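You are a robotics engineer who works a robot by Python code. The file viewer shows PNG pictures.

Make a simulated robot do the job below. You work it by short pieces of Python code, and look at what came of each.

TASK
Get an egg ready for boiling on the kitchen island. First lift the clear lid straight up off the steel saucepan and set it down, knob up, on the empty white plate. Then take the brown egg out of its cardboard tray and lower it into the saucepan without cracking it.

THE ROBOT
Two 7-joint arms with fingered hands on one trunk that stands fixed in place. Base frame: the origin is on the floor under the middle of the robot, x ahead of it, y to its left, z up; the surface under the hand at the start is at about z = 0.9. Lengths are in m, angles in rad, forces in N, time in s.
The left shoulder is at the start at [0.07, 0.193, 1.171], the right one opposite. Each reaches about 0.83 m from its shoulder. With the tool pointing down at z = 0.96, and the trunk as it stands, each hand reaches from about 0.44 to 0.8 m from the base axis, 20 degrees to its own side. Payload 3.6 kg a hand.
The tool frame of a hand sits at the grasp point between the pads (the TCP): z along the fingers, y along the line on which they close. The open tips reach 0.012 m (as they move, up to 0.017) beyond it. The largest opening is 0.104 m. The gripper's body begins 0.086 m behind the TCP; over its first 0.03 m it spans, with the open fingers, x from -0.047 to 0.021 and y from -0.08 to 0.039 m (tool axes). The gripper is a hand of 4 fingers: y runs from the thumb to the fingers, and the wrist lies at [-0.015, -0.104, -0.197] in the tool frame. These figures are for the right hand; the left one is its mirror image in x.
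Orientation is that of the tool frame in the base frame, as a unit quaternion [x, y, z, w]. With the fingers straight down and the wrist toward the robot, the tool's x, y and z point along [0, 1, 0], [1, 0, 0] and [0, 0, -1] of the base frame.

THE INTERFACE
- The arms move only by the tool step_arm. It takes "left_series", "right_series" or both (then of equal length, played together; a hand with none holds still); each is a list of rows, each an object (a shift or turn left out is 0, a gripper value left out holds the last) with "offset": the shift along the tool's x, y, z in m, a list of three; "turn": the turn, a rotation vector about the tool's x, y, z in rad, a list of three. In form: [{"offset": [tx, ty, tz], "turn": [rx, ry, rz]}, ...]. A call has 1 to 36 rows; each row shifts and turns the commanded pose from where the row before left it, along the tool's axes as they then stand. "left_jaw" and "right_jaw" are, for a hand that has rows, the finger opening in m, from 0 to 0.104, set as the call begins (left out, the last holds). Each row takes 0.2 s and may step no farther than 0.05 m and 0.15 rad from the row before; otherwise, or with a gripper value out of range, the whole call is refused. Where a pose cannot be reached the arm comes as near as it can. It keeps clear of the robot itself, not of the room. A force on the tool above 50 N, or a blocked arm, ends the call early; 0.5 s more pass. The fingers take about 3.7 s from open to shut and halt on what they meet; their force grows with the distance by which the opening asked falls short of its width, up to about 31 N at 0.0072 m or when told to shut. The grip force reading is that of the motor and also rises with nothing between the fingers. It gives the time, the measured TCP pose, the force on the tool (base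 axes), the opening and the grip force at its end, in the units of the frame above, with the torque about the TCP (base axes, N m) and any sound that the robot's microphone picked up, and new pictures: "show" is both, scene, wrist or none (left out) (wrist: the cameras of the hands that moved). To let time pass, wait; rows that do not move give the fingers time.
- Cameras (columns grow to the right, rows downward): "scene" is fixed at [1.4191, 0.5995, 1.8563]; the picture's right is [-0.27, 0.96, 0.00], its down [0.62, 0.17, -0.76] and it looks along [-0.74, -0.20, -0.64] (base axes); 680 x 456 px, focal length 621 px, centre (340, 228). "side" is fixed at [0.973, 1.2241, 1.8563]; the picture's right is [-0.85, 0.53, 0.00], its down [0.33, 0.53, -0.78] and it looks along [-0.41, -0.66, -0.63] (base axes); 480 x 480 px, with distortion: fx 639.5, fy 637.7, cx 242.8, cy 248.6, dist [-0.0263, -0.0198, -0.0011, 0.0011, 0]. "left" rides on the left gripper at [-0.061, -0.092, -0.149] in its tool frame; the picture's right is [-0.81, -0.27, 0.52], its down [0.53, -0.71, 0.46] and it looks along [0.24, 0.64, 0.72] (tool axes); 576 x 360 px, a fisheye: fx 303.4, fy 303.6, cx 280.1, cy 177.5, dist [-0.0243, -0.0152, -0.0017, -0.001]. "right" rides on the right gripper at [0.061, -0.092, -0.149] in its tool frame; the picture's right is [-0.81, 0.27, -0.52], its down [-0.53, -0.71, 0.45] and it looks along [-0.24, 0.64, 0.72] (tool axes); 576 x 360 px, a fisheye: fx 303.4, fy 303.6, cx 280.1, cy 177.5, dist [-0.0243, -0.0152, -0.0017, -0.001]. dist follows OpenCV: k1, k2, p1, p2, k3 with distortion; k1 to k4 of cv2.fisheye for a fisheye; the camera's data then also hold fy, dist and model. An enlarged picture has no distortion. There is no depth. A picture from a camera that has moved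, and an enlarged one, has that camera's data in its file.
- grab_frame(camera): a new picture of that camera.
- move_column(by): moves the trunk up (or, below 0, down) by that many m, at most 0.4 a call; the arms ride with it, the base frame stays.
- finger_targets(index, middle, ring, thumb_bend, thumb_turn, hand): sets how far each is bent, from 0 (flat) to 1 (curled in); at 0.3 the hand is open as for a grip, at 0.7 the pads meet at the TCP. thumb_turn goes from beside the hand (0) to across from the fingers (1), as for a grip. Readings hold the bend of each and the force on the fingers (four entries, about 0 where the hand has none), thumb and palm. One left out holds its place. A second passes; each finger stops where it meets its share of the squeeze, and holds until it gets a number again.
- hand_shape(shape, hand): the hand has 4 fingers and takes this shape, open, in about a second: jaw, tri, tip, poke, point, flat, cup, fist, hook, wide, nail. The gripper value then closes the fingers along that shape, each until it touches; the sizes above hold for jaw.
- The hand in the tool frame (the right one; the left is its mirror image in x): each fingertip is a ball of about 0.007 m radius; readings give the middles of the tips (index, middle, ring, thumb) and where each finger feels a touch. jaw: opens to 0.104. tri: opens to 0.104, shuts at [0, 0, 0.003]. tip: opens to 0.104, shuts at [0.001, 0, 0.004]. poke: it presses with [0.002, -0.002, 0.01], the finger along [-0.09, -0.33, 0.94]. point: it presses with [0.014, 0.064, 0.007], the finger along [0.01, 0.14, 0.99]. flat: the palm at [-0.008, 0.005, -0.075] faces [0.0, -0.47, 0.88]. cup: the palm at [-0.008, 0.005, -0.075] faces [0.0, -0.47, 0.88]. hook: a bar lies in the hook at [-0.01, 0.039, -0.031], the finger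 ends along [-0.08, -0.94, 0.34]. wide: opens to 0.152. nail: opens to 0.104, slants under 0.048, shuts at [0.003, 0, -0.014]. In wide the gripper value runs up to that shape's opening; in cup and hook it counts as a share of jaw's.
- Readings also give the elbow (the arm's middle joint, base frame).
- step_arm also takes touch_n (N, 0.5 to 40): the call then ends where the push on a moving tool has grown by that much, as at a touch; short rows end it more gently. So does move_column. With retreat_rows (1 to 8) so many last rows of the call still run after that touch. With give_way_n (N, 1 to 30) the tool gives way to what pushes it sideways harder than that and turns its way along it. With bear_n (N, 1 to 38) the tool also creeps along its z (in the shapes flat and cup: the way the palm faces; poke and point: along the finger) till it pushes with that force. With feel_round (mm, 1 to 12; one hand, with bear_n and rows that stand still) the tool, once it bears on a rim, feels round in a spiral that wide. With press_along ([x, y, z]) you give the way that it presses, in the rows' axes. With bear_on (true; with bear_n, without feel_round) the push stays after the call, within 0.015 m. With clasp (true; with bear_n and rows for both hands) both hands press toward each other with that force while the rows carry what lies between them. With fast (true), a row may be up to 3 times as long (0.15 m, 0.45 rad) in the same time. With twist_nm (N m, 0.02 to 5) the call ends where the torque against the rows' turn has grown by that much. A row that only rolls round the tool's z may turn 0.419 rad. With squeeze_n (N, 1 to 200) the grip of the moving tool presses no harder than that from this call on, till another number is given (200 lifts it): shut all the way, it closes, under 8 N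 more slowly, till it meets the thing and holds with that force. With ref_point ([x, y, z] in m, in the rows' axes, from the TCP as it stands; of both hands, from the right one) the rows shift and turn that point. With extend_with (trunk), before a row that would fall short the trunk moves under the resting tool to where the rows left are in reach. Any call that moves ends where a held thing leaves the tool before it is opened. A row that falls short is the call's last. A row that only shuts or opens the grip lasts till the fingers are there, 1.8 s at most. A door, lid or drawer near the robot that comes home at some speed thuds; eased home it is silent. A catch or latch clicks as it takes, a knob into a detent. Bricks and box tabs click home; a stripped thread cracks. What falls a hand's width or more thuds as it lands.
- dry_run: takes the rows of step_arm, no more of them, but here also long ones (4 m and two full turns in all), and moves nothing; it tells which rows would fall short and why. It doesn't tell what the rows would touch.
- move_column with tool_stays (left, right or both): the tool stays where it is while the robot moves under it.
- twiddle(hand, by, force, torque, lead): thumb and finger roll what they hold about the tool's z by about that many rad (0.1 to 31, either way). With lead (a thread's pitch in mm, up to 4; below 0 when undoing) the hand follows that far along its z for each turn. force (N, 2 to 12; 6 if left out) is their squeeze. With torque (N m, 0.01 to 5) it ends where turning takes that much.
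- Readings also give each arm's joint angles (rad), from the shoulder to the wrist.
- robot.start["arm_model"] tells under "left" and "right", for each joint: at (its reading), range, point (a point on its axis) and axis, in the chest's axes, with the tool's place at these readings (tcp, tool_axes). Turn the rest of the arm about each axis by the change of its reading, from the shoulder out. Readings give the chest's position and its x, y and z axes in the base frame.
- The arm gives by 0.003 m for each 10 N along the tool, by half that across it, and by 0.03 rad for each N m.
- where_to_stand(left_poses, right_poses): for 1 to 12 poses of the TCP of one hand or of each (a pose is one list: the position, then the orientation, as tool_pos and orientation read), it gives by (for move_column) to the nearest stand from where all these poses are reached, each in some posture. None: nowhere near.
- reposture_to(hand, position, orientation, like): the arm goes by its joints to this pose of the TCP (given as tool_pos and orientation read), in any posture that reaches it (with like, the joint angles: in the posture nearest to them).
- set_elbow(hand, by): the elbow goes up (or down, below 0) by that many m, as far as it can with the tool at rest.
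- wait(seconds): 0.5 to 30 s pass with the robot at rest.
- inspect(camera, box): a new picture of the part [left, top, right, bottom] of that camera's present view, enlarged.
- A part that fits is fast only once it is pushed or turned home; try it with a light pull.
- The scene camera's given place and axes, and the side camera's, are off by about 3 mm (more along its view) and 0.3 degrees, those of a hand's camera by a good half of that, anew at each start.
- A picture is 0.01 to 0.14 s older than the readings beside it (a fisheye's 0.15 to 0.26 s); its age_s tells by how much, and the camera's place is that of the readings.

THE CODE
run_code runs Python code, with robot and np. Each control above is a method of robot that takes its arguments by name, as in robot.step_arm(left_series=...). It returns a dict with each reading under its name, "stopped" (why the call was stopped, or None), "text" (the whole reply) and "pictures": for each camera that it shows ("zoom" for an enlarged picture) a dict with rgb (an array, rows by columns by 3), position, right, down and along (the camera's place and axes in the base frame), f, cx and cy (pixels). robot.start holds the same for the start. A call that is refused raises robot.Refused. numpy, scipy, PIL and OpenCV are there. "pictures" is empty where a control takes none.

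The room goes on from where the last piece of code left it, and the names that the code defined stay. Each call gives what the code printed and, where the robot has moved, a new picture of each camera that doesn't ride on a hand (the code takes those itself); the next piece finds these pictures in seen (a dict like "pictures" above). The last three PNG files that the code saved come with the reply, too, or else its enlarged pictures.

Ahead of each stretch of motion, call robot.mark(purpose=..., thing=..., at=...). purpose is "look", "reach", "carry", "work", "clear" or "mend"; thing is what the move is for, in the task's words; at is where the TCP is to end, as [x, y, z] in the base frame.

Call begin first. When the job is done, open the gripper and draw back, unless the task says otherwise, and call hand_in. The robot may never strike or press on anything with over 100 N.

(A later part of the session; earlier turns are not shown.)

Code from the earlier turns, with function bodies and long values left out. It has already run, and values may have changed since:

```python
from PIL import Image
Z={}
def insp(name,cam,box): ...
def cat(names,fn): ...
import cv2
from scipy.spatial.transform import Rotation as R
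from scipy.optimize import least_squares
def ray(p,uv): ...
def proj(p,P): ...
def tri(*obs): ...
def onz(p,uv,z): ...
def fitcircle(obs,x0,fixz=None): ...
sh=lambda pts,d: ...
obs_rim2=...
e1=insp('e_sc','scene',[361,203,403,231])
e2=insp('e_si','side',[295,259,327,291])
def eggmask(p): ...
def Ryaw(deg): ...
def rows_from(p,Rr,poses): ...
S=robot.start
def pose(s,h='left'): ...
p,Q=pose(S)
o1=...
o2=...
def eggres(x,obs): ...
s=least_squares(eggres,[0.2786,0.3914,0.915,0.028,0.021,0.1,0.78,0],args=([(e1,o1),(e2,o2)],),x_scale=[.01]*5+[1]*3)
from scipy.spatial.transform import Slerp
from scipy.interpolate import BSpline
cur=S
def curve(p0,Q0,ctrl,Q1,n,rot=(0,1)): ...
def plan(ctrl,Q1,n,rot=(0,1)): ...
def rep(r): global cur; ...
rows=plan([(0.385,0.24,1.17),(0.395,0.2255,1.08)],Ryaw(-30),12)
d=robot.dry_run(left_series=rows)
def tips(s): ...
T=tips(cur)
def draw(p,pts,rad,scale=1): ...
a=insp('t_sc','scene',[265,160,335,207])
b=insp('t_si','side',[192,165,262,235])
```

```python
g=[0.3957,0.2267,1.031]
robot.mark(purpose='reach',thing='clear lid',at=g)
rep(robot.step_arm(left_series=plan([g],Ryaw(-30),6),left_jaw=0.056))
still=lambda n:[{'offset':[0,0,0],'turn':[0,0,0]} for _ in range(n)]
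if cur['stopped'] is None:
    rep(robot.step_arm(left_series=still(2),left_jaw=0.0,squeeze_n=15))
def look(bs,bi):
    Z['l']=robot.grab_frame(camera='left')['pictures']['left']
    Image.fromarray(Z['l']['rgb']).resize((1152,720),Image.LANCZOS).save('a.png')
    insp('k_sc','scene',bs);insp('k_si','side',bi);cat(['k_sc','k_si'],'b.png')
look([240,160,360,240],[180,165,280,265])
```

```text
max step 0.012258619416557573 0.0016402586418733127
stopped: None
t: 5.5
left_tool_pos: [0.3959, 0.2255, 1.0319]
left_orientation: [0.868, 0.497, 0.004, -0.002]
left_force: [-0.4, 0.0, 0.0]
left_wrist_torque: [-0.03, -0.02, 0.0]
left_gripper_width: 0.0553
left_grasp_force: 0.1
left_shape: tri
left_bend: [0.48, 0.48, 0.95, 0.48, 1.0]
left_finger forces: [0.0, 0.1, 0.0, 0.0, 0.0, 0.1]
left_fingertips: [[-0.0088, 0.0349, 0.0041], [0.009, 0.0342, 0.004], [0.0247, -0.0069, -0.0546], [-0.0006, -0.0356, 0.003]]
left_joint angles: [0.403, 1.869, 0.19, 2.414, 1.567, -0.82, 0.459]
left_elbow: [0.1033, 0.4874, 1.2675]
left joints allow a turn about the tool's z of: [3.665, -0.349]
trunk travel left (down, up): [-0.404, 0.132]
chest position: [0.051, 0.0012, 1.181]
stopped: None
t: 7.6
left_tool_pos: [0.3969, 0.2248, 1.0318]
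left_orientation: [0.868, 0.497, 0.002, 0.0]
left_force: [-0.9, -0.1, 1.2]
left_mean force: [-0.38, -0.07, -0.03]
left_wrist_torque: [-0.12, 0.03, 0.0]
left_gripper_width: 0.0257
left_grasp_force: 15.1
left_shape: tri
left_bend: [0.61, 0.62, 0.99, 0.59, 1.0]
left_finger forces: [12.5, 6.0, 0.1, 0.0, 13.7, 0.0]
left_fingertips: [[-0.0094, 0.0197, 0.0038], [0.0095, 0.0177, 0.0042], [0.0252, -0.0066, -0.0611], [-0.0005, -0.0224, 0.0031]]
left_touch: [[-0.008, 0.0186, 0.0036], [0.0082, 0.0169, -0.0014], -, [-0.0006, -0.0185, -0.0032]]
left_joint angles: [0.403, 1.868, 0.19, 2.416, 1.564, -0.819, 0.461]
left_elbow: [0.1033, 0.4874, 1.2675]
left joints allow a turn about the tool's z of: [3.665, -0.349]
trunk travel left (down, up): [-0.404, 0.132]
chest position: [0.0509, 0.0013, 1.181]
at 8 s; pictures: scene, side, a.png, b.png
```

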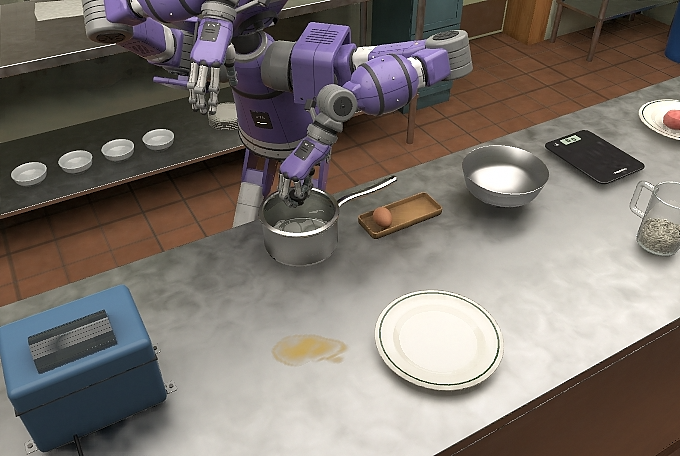

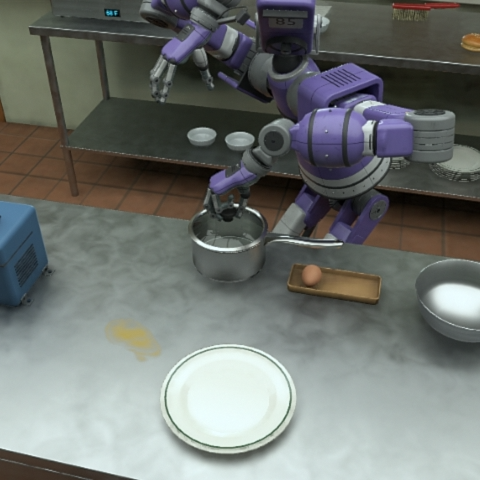

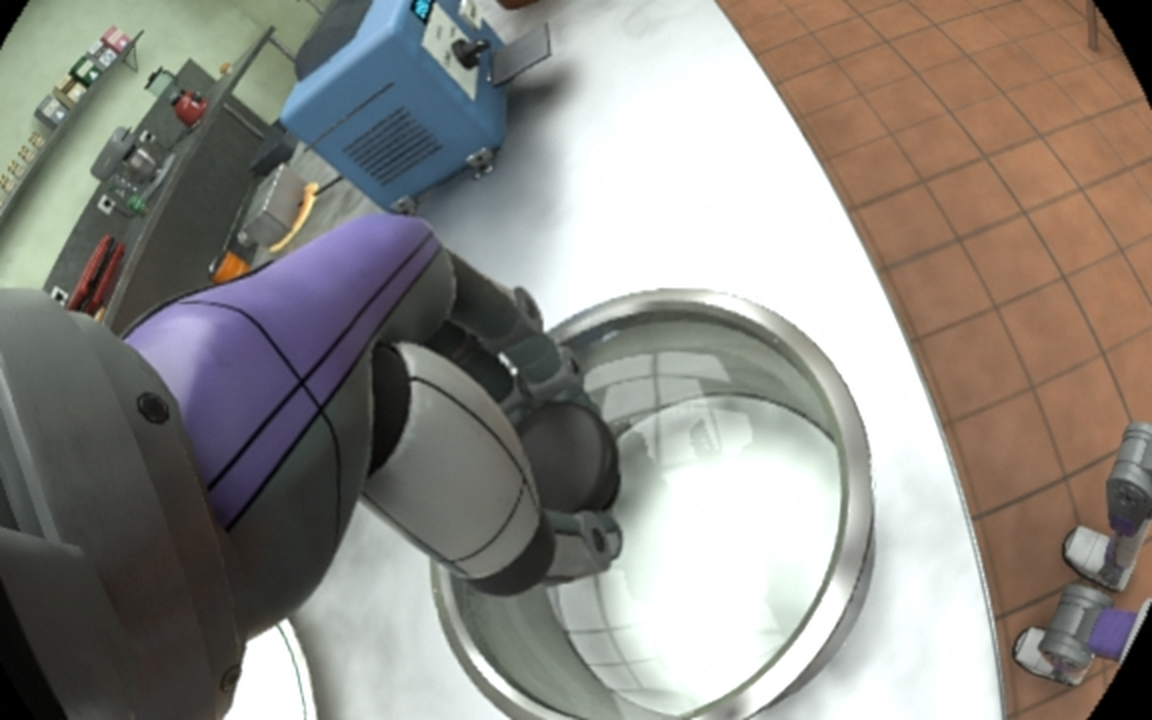

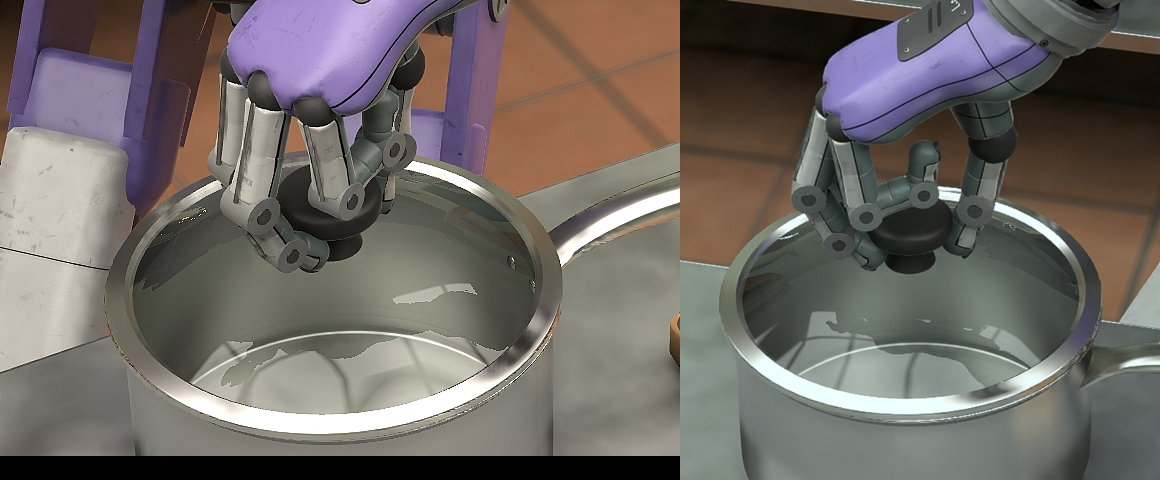

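```python
p,Q=pose(cur);up=p+[0,0,0.06]
robot.mark(purpose='carry',thing='clear lid',at=[float(v) for v in up])
rep(robot.step_arm(left_series=plan([up],Q,8)))
look([230,130,400,244],[165,135,295,265])
```

```text
max step 0.011480502970952601 0.0
stopped: None
t: 9.6
left_tool_pos: [0.3954, 0.2241, 1.0905]
left_orientation: [0.868, 0.497, 0.003, -0.002]
left_force: [-0.3, -0.2, -2.9]
left_wrist_torque: [0.01, 0.01, 0.05]
left_gripper_width: 0.0254
left_grasp_force: 14.5
left_shape: tri
left_bend: [0.61, 0.62, 1.0, 0.59, 1.0]
left_finger forces: [12.8, 6.2, 0.1, 0.1, 13.2, 0.0]
left_fingertips: [[-0.0094, 0.0197, 0.0038], [0.0095, 0.0177, 0.0042], [0.0248, -0.0039, -0.0659], [-0.0005, -0.0224, 0.0031]]
left_touch: [[-0.0069, 0.0177, 0.0024], [0.0079, 0.0172, -0.0009], -, [0.0001, -0.019, -0.0028]]
left_joint angles: [0.492, 1.925, 0.3, 2.344, 1.81, -0.92, 0.365]
left_elbow: [0.0989, 0.4828, 1.2893]
left joints allow a turn about the tool's z of: [3.316, -1.745]
trunk travel left (down, up): [-0.404, 0.132]
chest position: [0.0512, 0.0013, 1.181]
at 10 s; pictures: scene, side, a.png, b.png
```

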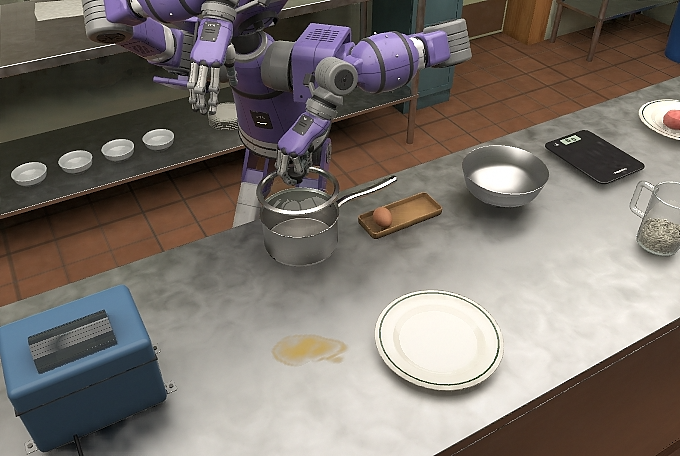

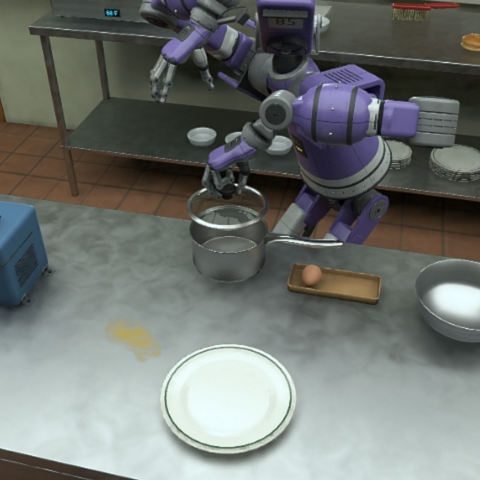

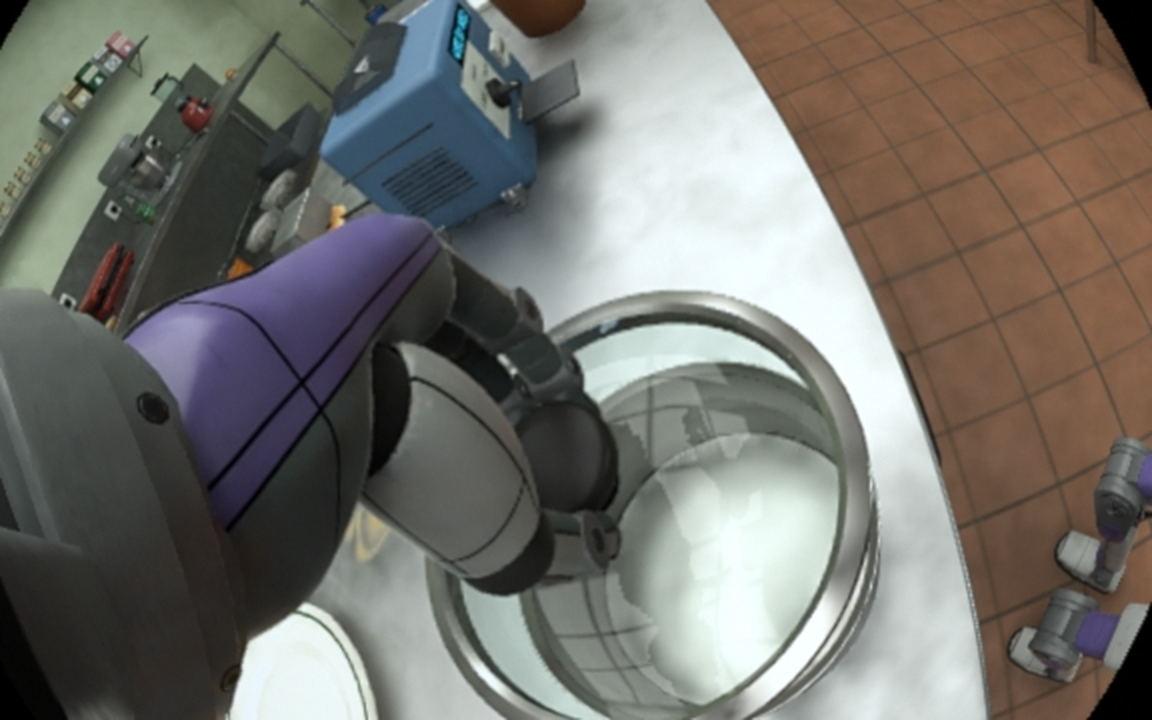

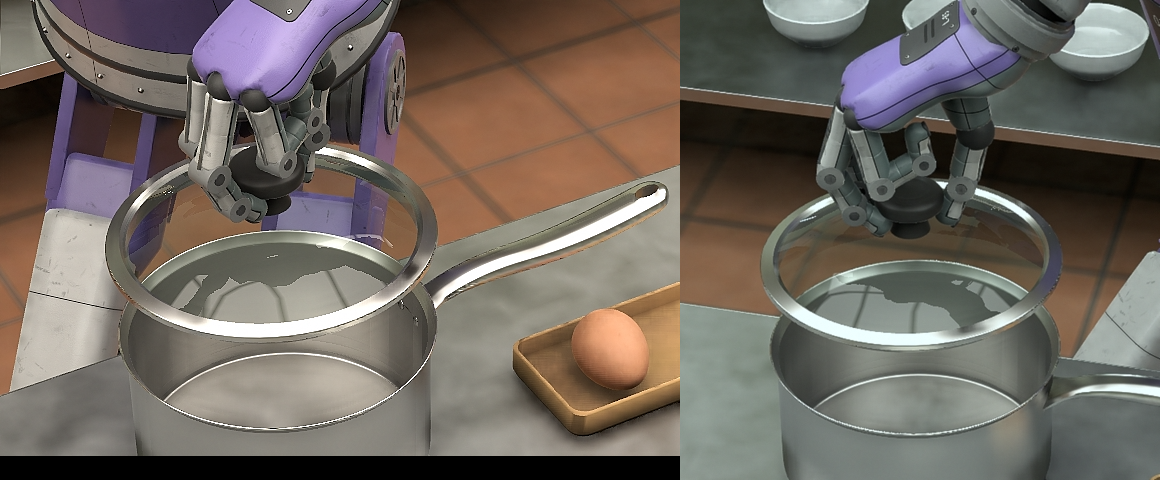

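```python
pl=np.array([0.608,0.579])
rows=plan([(0.585,0.54,1.085),(*pl,1.01),(*pl,0.974)],Ryaw(10),20,rot=(0,0.85))
d=robot.dry_run(left_series=rows);print(d['text'])
if 'every row is in reach' in d['text']:
    robot.mark(purpose='carry',thing='clear lid',at=[0.608,0.579,0.954])
    rep(robot.step_arm(left_series=rows))
    look([355,270,535,391],[145,300,315,470])
```

```text
max step 0.03716797174560386 0.0963887056088621
every row is in reach
left fingertips at the last pose, as now bent (base frame): [[0.627, 0.575, 0.97], [0.623, 0.593, 0.969], [0.599, 0.605, 1.039], [0.585, 0.577, 0.971]]
stopped: None
t: 14.2
left_tool_pos: [0.6085, 0.5824, 0.9727]
left_orientation: [0.642, 0.767, 0.0, 0.0]
left_force: [-0.1, -0.3, -4.0]
left_wrist_torque: [0.0, -0.03, 0.04]
left_gripper_width: 0.0253
left_grasp_force: 15.0
left_shape: tri
left_bend: [0.61, 0.62, 1.0, 0.59, 1.0]
left_finger forces: [12.7, 9.7, 0.1, 0.1, 13.8, 0.1]
left_fingertips: [[-0.0091, 0.0184, 0.0043], [0.0087, 0.0178, 0.003], [0.0248, -0.0039, -0.0659], [-0.0005, -0.0224, 0.0031]]
left_touch: [[-0.0088, 0.0179, 0.0016], [0.0085, 0.0176, 0.001], -, [0.0001, -0.0188, -0.0026]]
left_joint angles: [-0.714, 2.145, 0.688, 0.75, 2.332, -0.73, -0.326]
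left_elbow: [0.2488, 0.4436, 1.2166]
left joints allow a turn about the tool's z of: [0.175, -1.396]
trunk travel left (down, up): [-0.404, 0.132]
chest position: [0.0513, 0.0015, 1.181]
at 14 s; pictures: scene, side, a.png, b.png
```

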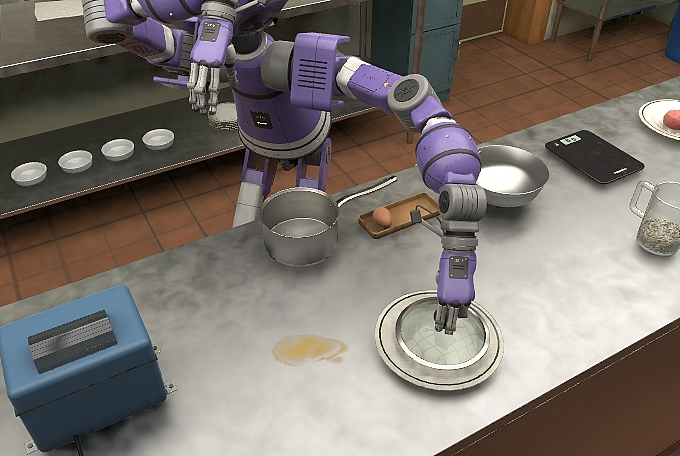

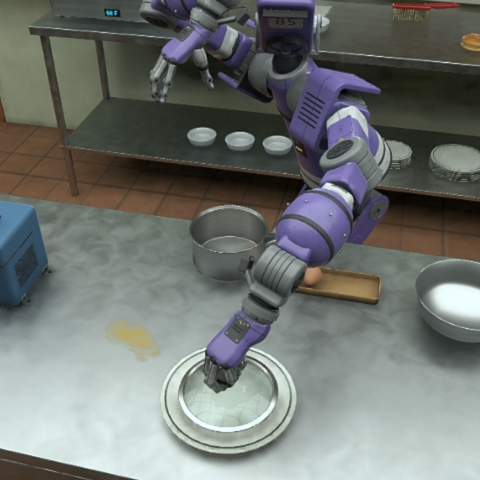

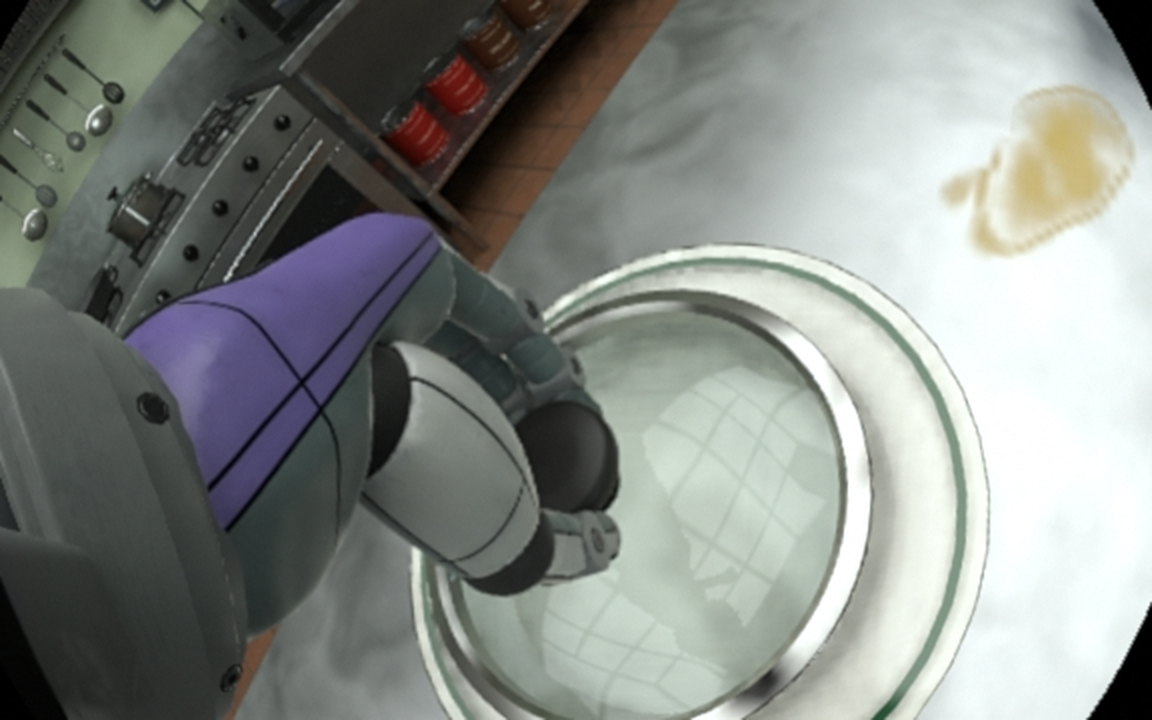

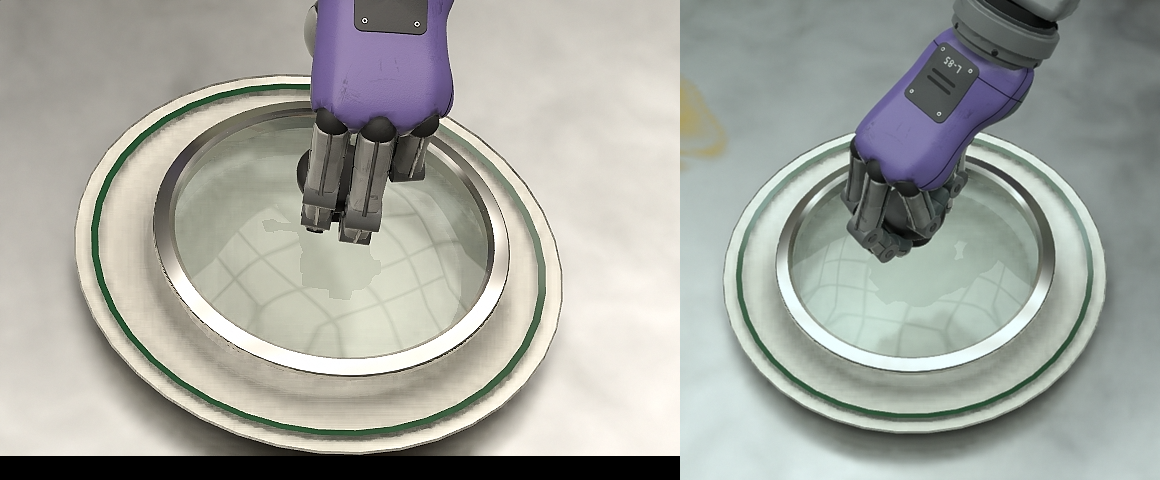

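```python
half=lambda pts:[(u/2,v/2) for u,v in pts]
print('lid',fitcircle([(Z['k_sc'],[(153,222),(510,250),(345,376),(270,103)]),(Z['k_si'],sh([(776,255),(1055,255),(915,371)],680))],[0.6,0.58,0.93,0.09]))
print('plate hand',fitcircle([(Z['l'],half([(730,243),(990,510),(410,590),(880,295),(600,275),(950,660)]))],[0.6,0.58,0.914,0.125],fixz=0.914))
print('lid hand',fitcircle([(Z['l'],half([(680,289),(873,490),(425,570),(810,340),(800,670)]))],[0.6,0.58,0.932,0.09],fixz=0.932))
```

```text
lid (array([0.6068, 0.5807, 0.9315, 0.0908]), np.float64(0.0009422455246702877))
plate hand (array([0.6051, 0.5808, 0.914 , 0.1257]), np.float64(0.0011127766419633256))
lid hand (array([0.6079, 0.5876, 0.932 , 0.0916]), np.float64(0.0008318375663167871))
at 14 s; pictures: none, as the robot has not moved
```

```python
p,Q=pose(cur)
dxy=np.array([-0.0026,-0.0055,0])
ps=[(p+dxy*min(1,(i+1)/3)+[0,0,-z],Q) for i,z in enumerate([0.003,0.007,0.011,0.014,0.0165,0.019,0.021,0.023,0.025,0.027,0.029,0.031])]
robot.mark(purpose='carry',thing='clear lid',at=[0.606,0.577,0.951])
rep(robot.step_arm(left_series=rows_from(p,Q,ps),touch_n=3))
look([355,270,535,391],[145,300,315,470])
```

```text
stopped: stopped in row 8 (left hand): the force on the tool changed by as much as was asked; the commanded pose now lies on the row's line, as far along as the tool got
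t: 16.2
left_tool_pos: [0.6037, 0.5763, 0.9553]
left_orientation: [0.642, 0.767, 0.0, 0.001]
left_force: [-0.7, 0.0, -1.8]
left_wrist_torque: [-0.04, -0.05, 0.02]
left_gripper_width: 0.0257
left_grasp_force: 15.1
left_shape: tri
left_bend: [0.61, 0.64, 1.0, 0.59, 1.0]
left_finger forces: [15.3, 7.0, 0.1, 0.0, 12.7, 0.0]
left_fingertips: [[-0.0081, 0.019, 0.0032], [0.009, 0.016, 0.0027], [0.0248, -0.0039, -0.0659], [0.0004, -0.0213, 0.0039]]
left_touch: [[-0.0071, 0.0189, 0.003], [0.0084, 0.0156, 0.0006], -, [-0.0004, -0.0184, -0.0027]]
left_joint angles: [-0.71, 2.121, 0.667, 0.824, 2.304, -0.672, -0.29]
left_elbow: [0.2455, 0.449, 1.2143]
left joints allow a turn about the tool's z of: [0.349, -1.396]
trunk travel left (down, up): [-0.404, 0.132]
chest position: [0.051, 0.0013, 1.181]
stopped in row 8 (left hand): the force on the tool changed by as much as was asked; the commanded pose now lies on the row's line, as far along as the tool got
at 16 s; pictures: scene, side, a.png, b.png
```

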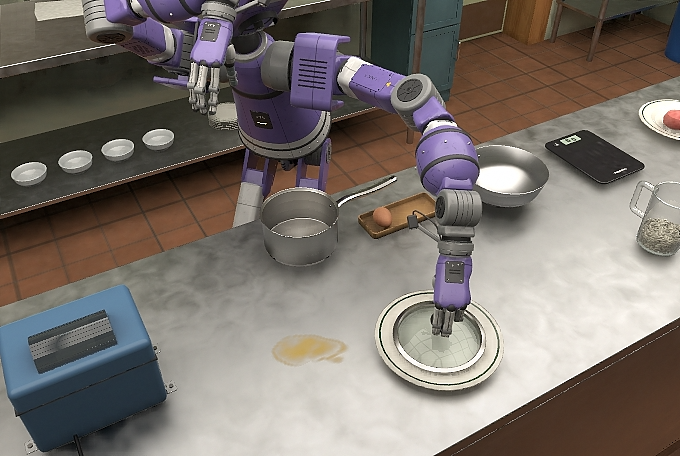

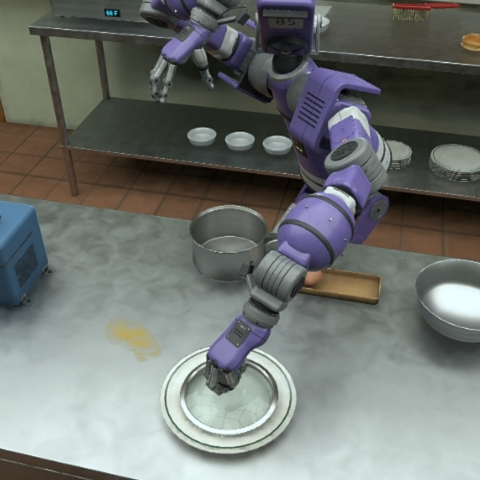

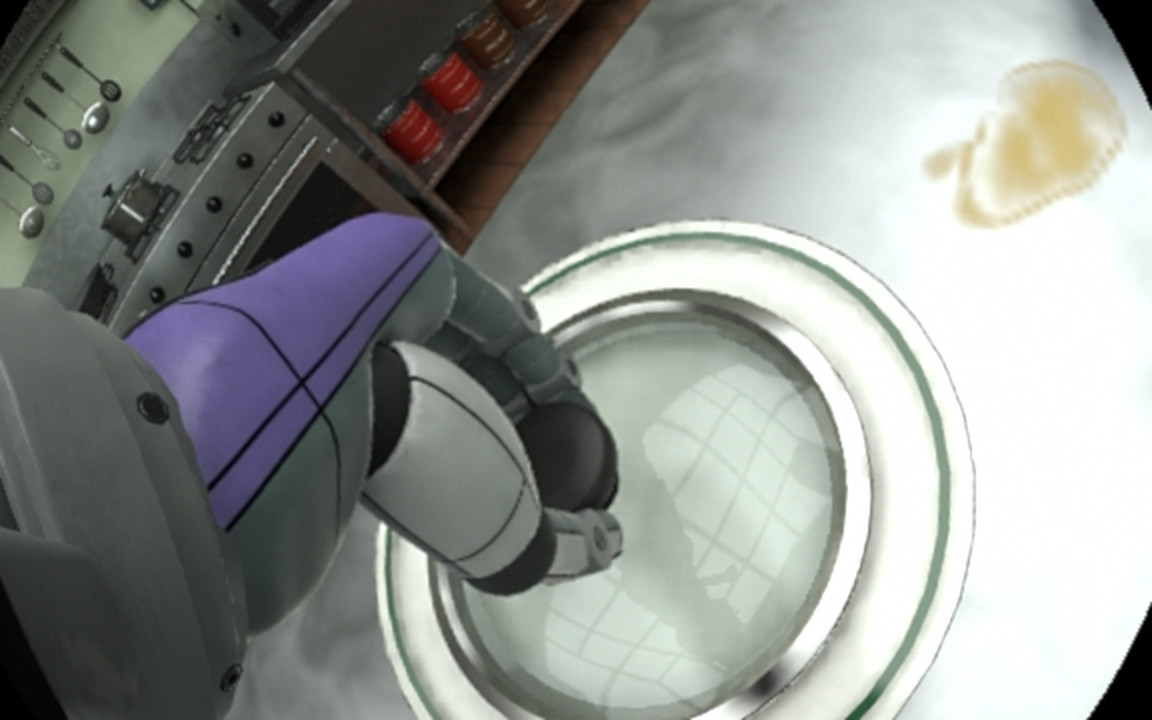

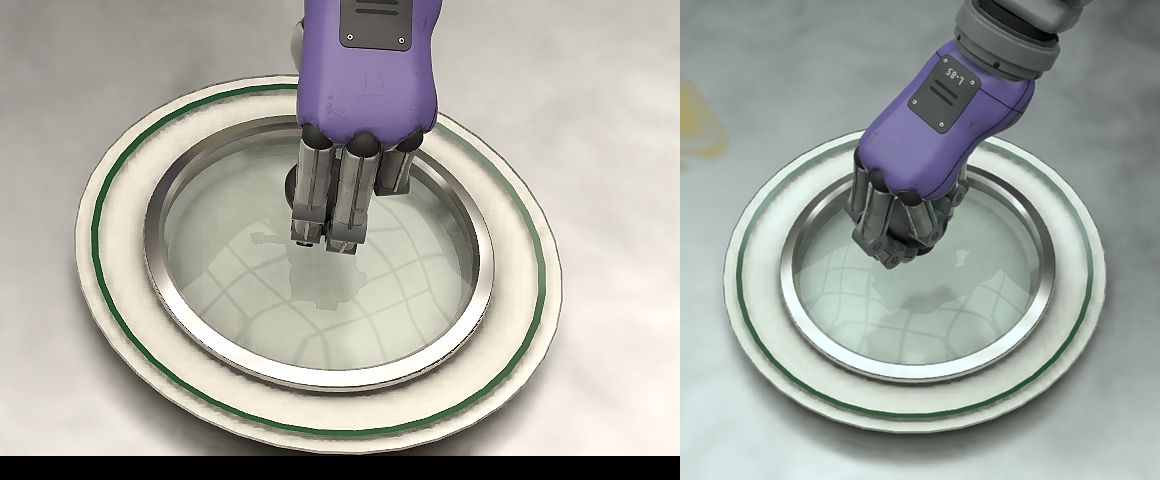

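```python
egg=np.array([0.282,0.3955,0.919])
Qe=Ryaw(-48)*R.from_euler('y',-13,degrees=True)
ze=Qe.apply([0,0,1]);print(ze)
pre=egg-ze*0.10
p,Q=pose(cur)
ps=curve(p,Q,[p+[-0.003,-0.003,0.085],pre-ze*0.06,pre],Qe,18,rot=(0.12,0.95))
rows=rows_from(p,Q,ps)
print(max(np.linalg.norm(r['offset']) for r in rows),max(np.linalg.norm(r['turn']) for r in rows))
print(np.array([q for q,_ in ps]))
ext=ps+[(egg,Qe),(egg-ze*0.13,Qe),((0.385,0.215,1.05),Qe),((0.385,0.215,0.92),Qe)]
d=robot.dry_run(left_series=rows_from(p,Q,ext));print(d['text'])
if 'every row is in reach' in d['text']:
    robot.mark(purpose='clear',thing='clear lid',at=[float(v) for v in p])
    rep(robot.step_arm(left_series=still(1),left_jaw=0.064))
    if cur['left_gripper_width']>0.058:
        robot.mark(purpose='reach',thing='brown egg',at=[float(v) for v in pre])
        rep(robot.step_arm(left_series=rows))
    look([310,140,480,254],[255,190,385,320])
```

```text
[-0.1672 -0.1505 -0.9744]
0.035688658113207046 0.16212750938119236
[[0.6035 0.5762 0.9584]
 [0.6025 0.5754 0.9676]
 [0.5986 0.5732 0.982 ]
 [0.5894 0.5681 0.9996]
 [0.5733 0.5593 1.017 ]
 [0.551  0.5474 1.0317]
 [0.5241 0.5331 1.043 ]
 [0.4944 0.5174 1.0511]
 [0.4632 0.5009 1.0565]
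 [0.4318 0.4843 1.0599]
 [0.4013 0.4681 1.0615]
 [0.3727 0.4528 1.0607]
 [0.3471 0.4389 1.057 ]
 [0.3259 0.4272 1.0499]
 [0.3106 0.4184 1.0394]
 [0.3023 0.4132 1.0279]
 [0.2993 0.4111 1.0195]
 [0.2987 0.4106 1.0164]]
every row is in reach
left fingertips at the last pose, as now bent (base frame): [[0.393, 0.193, 0.92], [0.403, 0.207, 0.916], [0.413, 0.242, 0.98], [0.372, 0.228, 0.918]]
stopped: None
t: 17.8
left_tool_pos: [0.6041, 0.5767, 0.9552]
left_orientation: [0.642, 0.767, 0.0, 0.0]
left_force: [0.3, 0.0, 0.1]
left_mean force: [-0.1, 0.04, -0.5]
left_wrist_torque: [0.0, 0.0, -0.01]
left_gripper_width: 0.0646
left_grasp_force: 0.1
left_shape: tri
left_bend: [0.45, 0.44, 0.96, 0.46, 1.0]
left_finger forces: [0.0, 0.1, 0.0, 0.0, 0.1, 0.0]
left_fingertips: [[-0.0079, 0.0394, 0.0039], [0.0089, 0.0402, 0.0037], [0.0255, -0.0074, -0.0563], [0.0002, -0.0399, 0.0039]]
left_joint angles: [-0.716, 2.124, 0.668, 0.819, 2.306, -0.674, -0.291]
left_elbow: [0.247, 0.4491, 1.2161]
left joints allow a turn about the tool's z of: [0.349, -1.396]
trunk travel left (down, up): [-0.404, 0.132]
chest position: [0.051, 0.0013, 1.181]
Traceback (most recent call last):
  File "code14", line 18, in <module>
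    rep(robot.step_arm(left_series=rows))
        ~~~~~~~~~~~~~~^^^^^^^^^^^^^^^^^^
Refused: row 9 steps farther than a row can; nothing moved
at 18 s; pictures: scene, side
```

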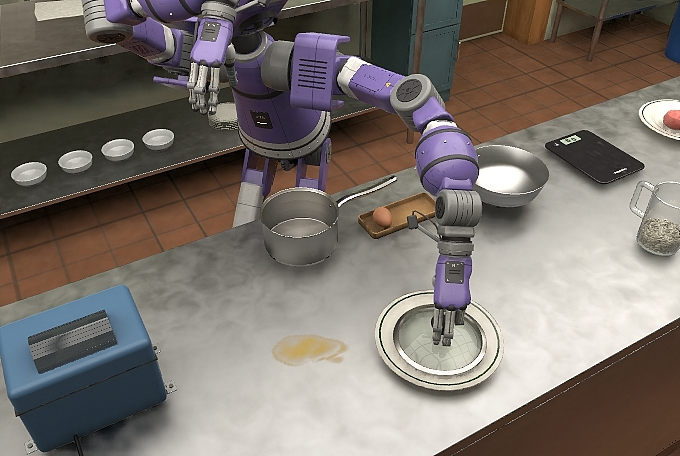

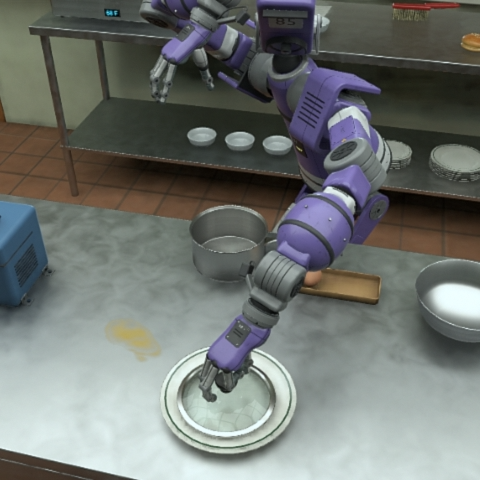

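```python
p,Q=pose(cur)
rows=plan([p+[-0.003,-0.003,0.085],pre-ze*0.06,pre],Qe,20,rot=(0.08,0.98))
d=robot.dry_run(left_series=rows);print(d['text'])
if 'every row is in reach' in d['text']:
    robot.mark(purpose='reach',thing='brown egg',at=[float(v) for v in pre])
    rep(robot.step_arm(left_series=rows))
    look([310,140,480,254],[255,190,385,320])
```

```text
max step 0.03219132744753535 0.13486994757905157
every row is in reach
left fingertips at the last pose, as now bent (base frame): [[0.32, 0.372, 1.016], [0.333, 0.383, 1.012], [0.323, 0.438, 1.066], [0.273, 0.437, 1.015]]
stopped: None
t: 22.0
left_tool_pos: [0.3002, 0.4081, 1.0167]
left_orientation: [0.927, 0.357, -0.106, 0.041]
left_force: [0.6, -0.1, 0.1]
left_wrist_torque: [0.0, 0.01, 0.03]
left_gripper_width: 0.064
left_grasp_force: 0.0
left_shape: tri
left_bend: [0.45, 0.45, 0.95, 0.46, 0.99]
left_finger forces: [0.0, 0.1, 0.1, 0.0, 0.0, 0.0]
left_fingertips: [[-0.0081, 0.0394, 0.0044], [0.0081, 0.039, 0.004], [0.0255, -0.0074, -0.0563], [0.0002, -0.0399, 0.0039]]
left_joint angles: [0.009, 1.1, 1.007, 1.922, 1.932, -1.792, -0.565]
left_elbow: [0.0298, 0.4805, 1.0573]
left joints allow a turn about the tool's z of: [2.443, -1.92]
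trunk travel left (down, up): [-0.404, 0.132]
chest position: [0.051, 0.0013, 1.1808]
at 22 s; pictures: scene, side, a.png, b.png
```

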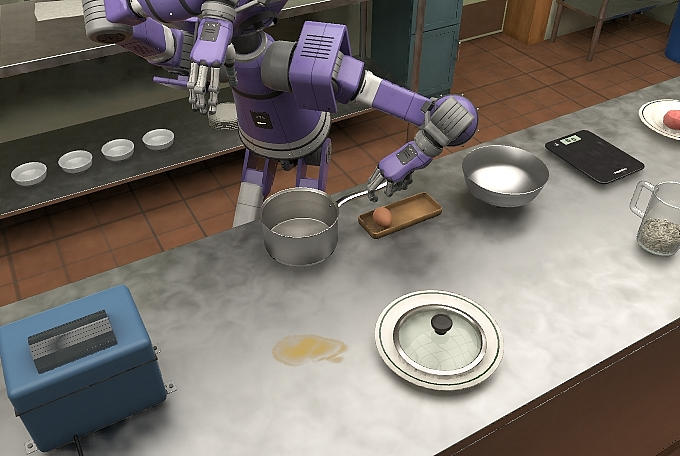

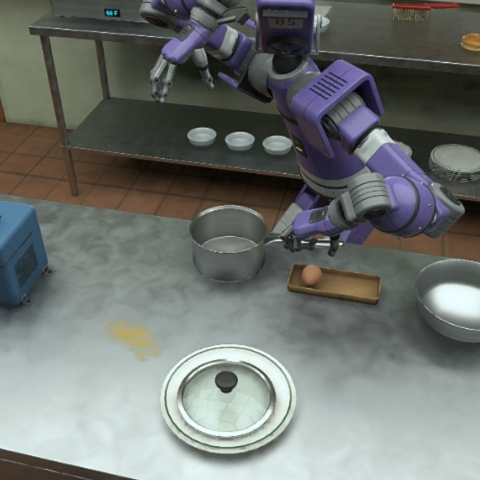

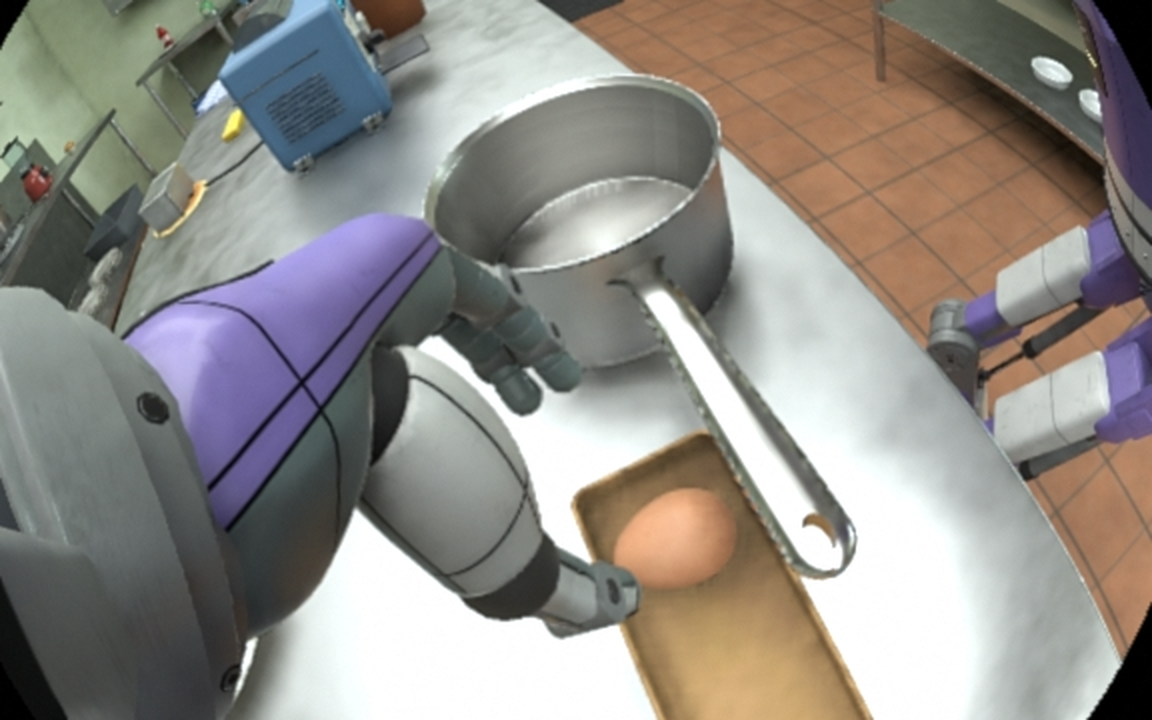

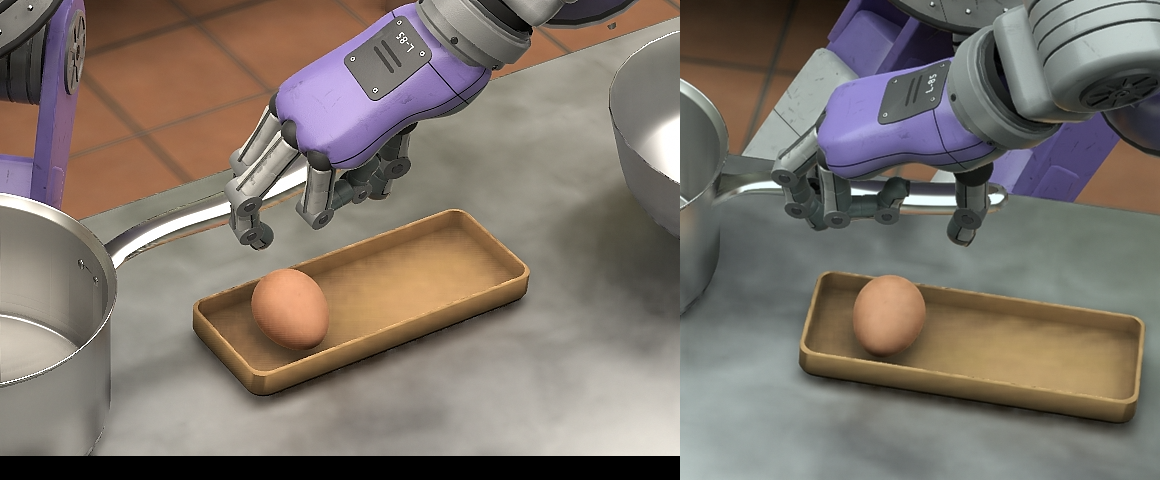

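```python
Z['le']=Z['l']
e3=insp('e_l','left',[295,225,385,315])
AM=S['arm_model']['left']
def fk(q,s=None):
    s=s or cur
    C=np.array(s['chest axes']).T;c=np.array(s['chest position'])
    Rm=np.eye(3);t=np.zeros(3);pts=[];axs=[]
    for i in range(7):
        a=np.array(AM['axis'][i]);a=a/np.linalg.norm(a);pt=np.array(AM['point'][i])
        pts.append(c+C@(Rm@pt+t));axs.append(C@Rm@a)
        Ri=R.from_rotvec(a*(q[i]-AM['at'][i])).as_matrix()
        t=t+Rm@(pt-Ri@pt);Rm=Rm@Ri
    return c+C@(Rm@np.array(AM['tcp'])+t),R.from_matrix(C@Rm@np.array(AM['tool_axes']).T),np.array(pts),np.array(axs)
def ik_path(q,poses):
    q=np.array(q,float);out=[]
    for P,Qq in poses:
        for _ in range(8):
            p,Q,pts,axs=fk(q)
            J=np.vstack([np.cross(axs,p-pts).T,axs.T]);e=np.r_[np.array(P)-p,(Qq*Q.inv()).as_rotvec()]
            q=q+J.T@np.linalg.solve(J@J.T+1e-5*np.eye(6),e)
        out.append(q.copy())
    return out
q=cur['left_joint angles'];print(fk(q)[0],'\n',fk(q)[2])
qq=ik_path([-0.716, 2.124, 0.668, 0.819, 2.306, -0.674, -0.291],ps)[-1];print('check',qq,fk(qq)[2][3])
p,Q=pose(cur)
qe=ik_path(q,curve(p,Q,[egg],Qe,8))[-1];print('egg',qe,'\n',fk(qe)[2][3:])
for yaw,tilt in ((-48,-13),(-30,-13),(-15,-13),(-30,-5)):
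    Qp=Ryaw(yaw)*R.from_euler('y',tilt,degrees=True)
    qp=ik_path(qe,curve(egg,Qe,[egg-ze*0.15,(0.385,0.215,1.08),(0.385,0.215,0.92)],Qp,30))[-1];print('pot',yaw,qp,'\n',fk(qp)[2][3:])
insp('arm_si','side',[320,120,480,280]);cat(['e_l','arm_si'],'a.png')
```

```text
[0.299  0.4096 1.0169] 
 [[0.0687 0.1259 1.1714]
 [0.0687 0.1939 1.1714]
 [0.0491 0.2773 1.1338]
 [0.0276 0.4832 1.0581]
 [0.1077 0.5163 1.1007]
 [0.2727 0.5267 1.2056]
 [0.2876 0.4956 1.1628]]
check [ 0.2899  0.999   0.8967  1.919   1.8338 -1.9697 -0.5117] [0.0573 0.4686 1.0211]
egg [-0.074   0.8954  0.8846  1.9946  1.7564 -1.6848 -0.7248] 
 [[-0.01    0.4515  1.0113]
 [ 0.076   0.4891  1.0341]
 [ 0.2559  0.5126  1.1078]
 [ 0.2707  0.4814  1.065 ]]
pot -48 [-0.3226  1.7721  0.5054  2.1893  1.901  -0.6291 -0.2581] 
 [[0.1415 0.4968 1.2055]
 [0.2243 0.4588 1.1733]
 [0.3589 0.3321 1.1088]
 [0.3737 0.3009 1.066 ]]
pot -30 [-0.2788  1.6511  0.4902  2.3316  1.4057 -0.6518  0.3873] 
 [[0.1141 0.5038 1.1815]
 [0.1952 0.4583 1.1554]
 [0.3239 0.3183 1.1088]
 [0.3477 0.2932 1.066 ]]
pot -15 [-0.2956  1.6152  0.4996  2.4432  1.0333 -0.7491  0.9097] 
 [[0.1065 0.505  1.1731]
 [0.1831 0.4515 1.1487]
 [0.2993 0.299  1.1087]
 [0.3287 0.2809 1.066 ]]
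pot -30 [-0.3102  1.6851  0.5252  2.4169  1.1427 -0.7185  0.5909] 
 [[0.1222 0.5022 1.1884]
 [0.1978 0.4482 1.162 ]
 [0.3105 0.295  1.1151]
 [0.3373 0.2752 1.0714]]
at 22 s; pictures: a.png
```

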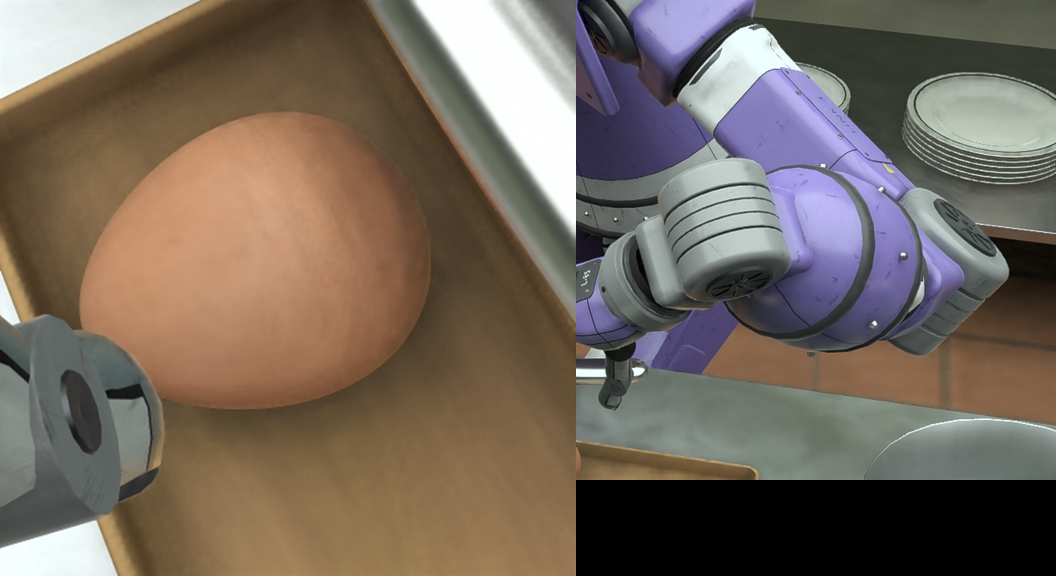

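```python
o3=[(80,300),(92,250),(130,192),(190,139),(240,117),(290,111),(345,126),(395,167),(423,215),(431,260),(418,320),(385,366),(320,397),(240,409),(175,403)]
x0=s.x.copy()
for zz in (0.916,0.919,0.922):
    f=lambda v:eggres(np.r_[v[0],v[1],zz,x0[3:6],v[2],x0[7]],[(e3,o3)])
    t=least_squares(f,[0.283,0.396,0.7],x_scale=[.01,.01,1]);print(zz,t.x,np.degrees(t.x[2]),np.abs(t.fun).max(),t.fun.mean())
print('handle hole',tri((Z['l1'],(132,406)),(Z['le'],(819/2,531/2))),tri((Z['l1'],(132,406)),(Z['le'],(819/2,531/2)),(Z['pot_sc'],(606,70))))
n=np.array([0.714,0.70])
for uv in ((790,560),(740,480),(690,395)):
    P=onz(Z['le'],(uv[0]/2,uv[1]/2),0.996);print(P,(P[:2]-egg[:2])@n,Qe.inv().apply(P-egg))
for uv in ((574,493),(705,433)):
    P=onz(Z['le'],(uv[0]/2,uv[1]/2),0.913);print('tray',P,Qe.inv().apply(P-egg))
print('tray c',tri((Z['l1'],(103,277)),(Z['le'],(576/2,494/2))),tri((Z['egg_sc'],(158,349)),(Z['egg_si'],(715-680,240)),(Z['le'],(576/2,494/2))))
print('pot rim',fitcircle([(Z['le'],half([(424,210),(620,74),(722,135),(540,272),(490,120),(670,218)]))],[0.396,0.226,0.988,0.088],fixz=0.988))
bc=np.array([0.09,0.66,0.981])
def bowlclear(q):
    pts=fk(q)[2];out=[]
    for P,r in ((pts[3],0.07),(pts[4],0.055),(pts[4]*.7+pts[5]*.3,0.066),(pts[4]*.55+pts[5]*.45,0.064)):
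        out.append(np.hypot(np.linalg.norm(P[:2]-bc[:2])-0.107,P[2]-bc[2])-r)
    return np.array(out)
print(bowlclear(q),bowlclear(qe))
```

```text
0.916 [0.285  0.3953 0.711 ] 40.73449503594359 0.0007113591739432849 4.5593184430771614e-05
0.919 [0.2843 0.3961 0.715 ] 40.96892576445564 0.0006804886924767346 -0.0001942535035972119
0.922 [0.2835 0.3969 0.7193] 41.21271843714734 0.0008813212300197869 -0.0004337773461016768
handle hole (array([0.2226, 0.3995, 0.995 ]), [0.0008, 0.0008]) (array([0.2226, 0.3986, 0.9955]), [0.0009, 0.0014, 0.0017])
[0.2279 0.4109 0.996 ] -0.02791202025877796 [-0.0465 -0.0476 -0.0683]
[0.2509 0.3897 0.996 ] -0.026318182267261164 [-0.0437 -0.0165 -0.0689]
[0.277  0.3636 0.996 ] -0.025944876700188836 [-0.0418  0.0204 -0.0694]
tray [0.3421 0.3858 0.913 ] [ 0.0385  0.0474 -0.0027]
tray [0.2905 0.3381 0.913 ] [-0.0299  0.0483  0.0131]
tray c (array([0.3392, 0.3879, 0.9191]), [0.0011, 0.0011]) (array([0.3404, 0.3863, 0.9125]), [0.0017, 0.0021, 0.0008])
pot rim (array([0.3933, 0.2269, 0.9964, 0.0887]), np.float64(0.0014758931915102164))
[0.0415 0.0705 0.0929 0.1133] [0.0579 0.0285 0.0312 0.0451]
at 22 s; pictures: none, as the robot has not moved
```

```python
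ge=np.array([0.2826,0.3947,0.9205])
robot.mark(purpose='reach',thing='brown egg',at=[float(v) for v in ge])
rep(robot.step_arm(left_series=plan([ge-ze*0.025],Qe,7),left_jaw=0.053))
print(bowlclear(cur['left_joint angles']))
look([335,170,455,250],[270,225,360,315])
```

```text
max step 0.01640340021285717 0.0005403068143416004
stopped: None
t: 23.7
left_tool_pos: [0.2867, 0.3993, 0.945]
left_orientation: [0.927, 0.357, -0.108, 0.04]
left_force: [0.9, 0.2, -0.4]
left_wrist_torque: [0.05, 0.02, -0.01]
left_gripper_width: 0.0532
left_grasp_force: 0.0
left_shape: tri
left_bend: [0.49, 0.5, 0.95, 0.5, 1.0]
left_finger forces: [0.0, 0.0, 0.1, 0.1, 0.0, 0.0]
left_fingertips: [[-0.0075, 0.0343, 0.0034], [0.008, 0.0338, 0.0043], [0.0261, -0.0073, -0.0552], [0.0, -0.0338, 0.0035]]
left_joint angles: [-0.047, 0.941, 0.925, 1.984, 1.801, -1.728, -0.675]
left_elbow: [0.0026, 0.4564, 1.0194]
left joints allow a turn about the tool's z of: [1.396, -2.443]
trunk travel left (down, up): [-0.404, 0.132]
chest position: [0.0511, 0.0013, 1.1808]
[0.0493 0.0339 0.044  0.0602]
at 24 s; pictures: scene, side, a.png, b.png
```

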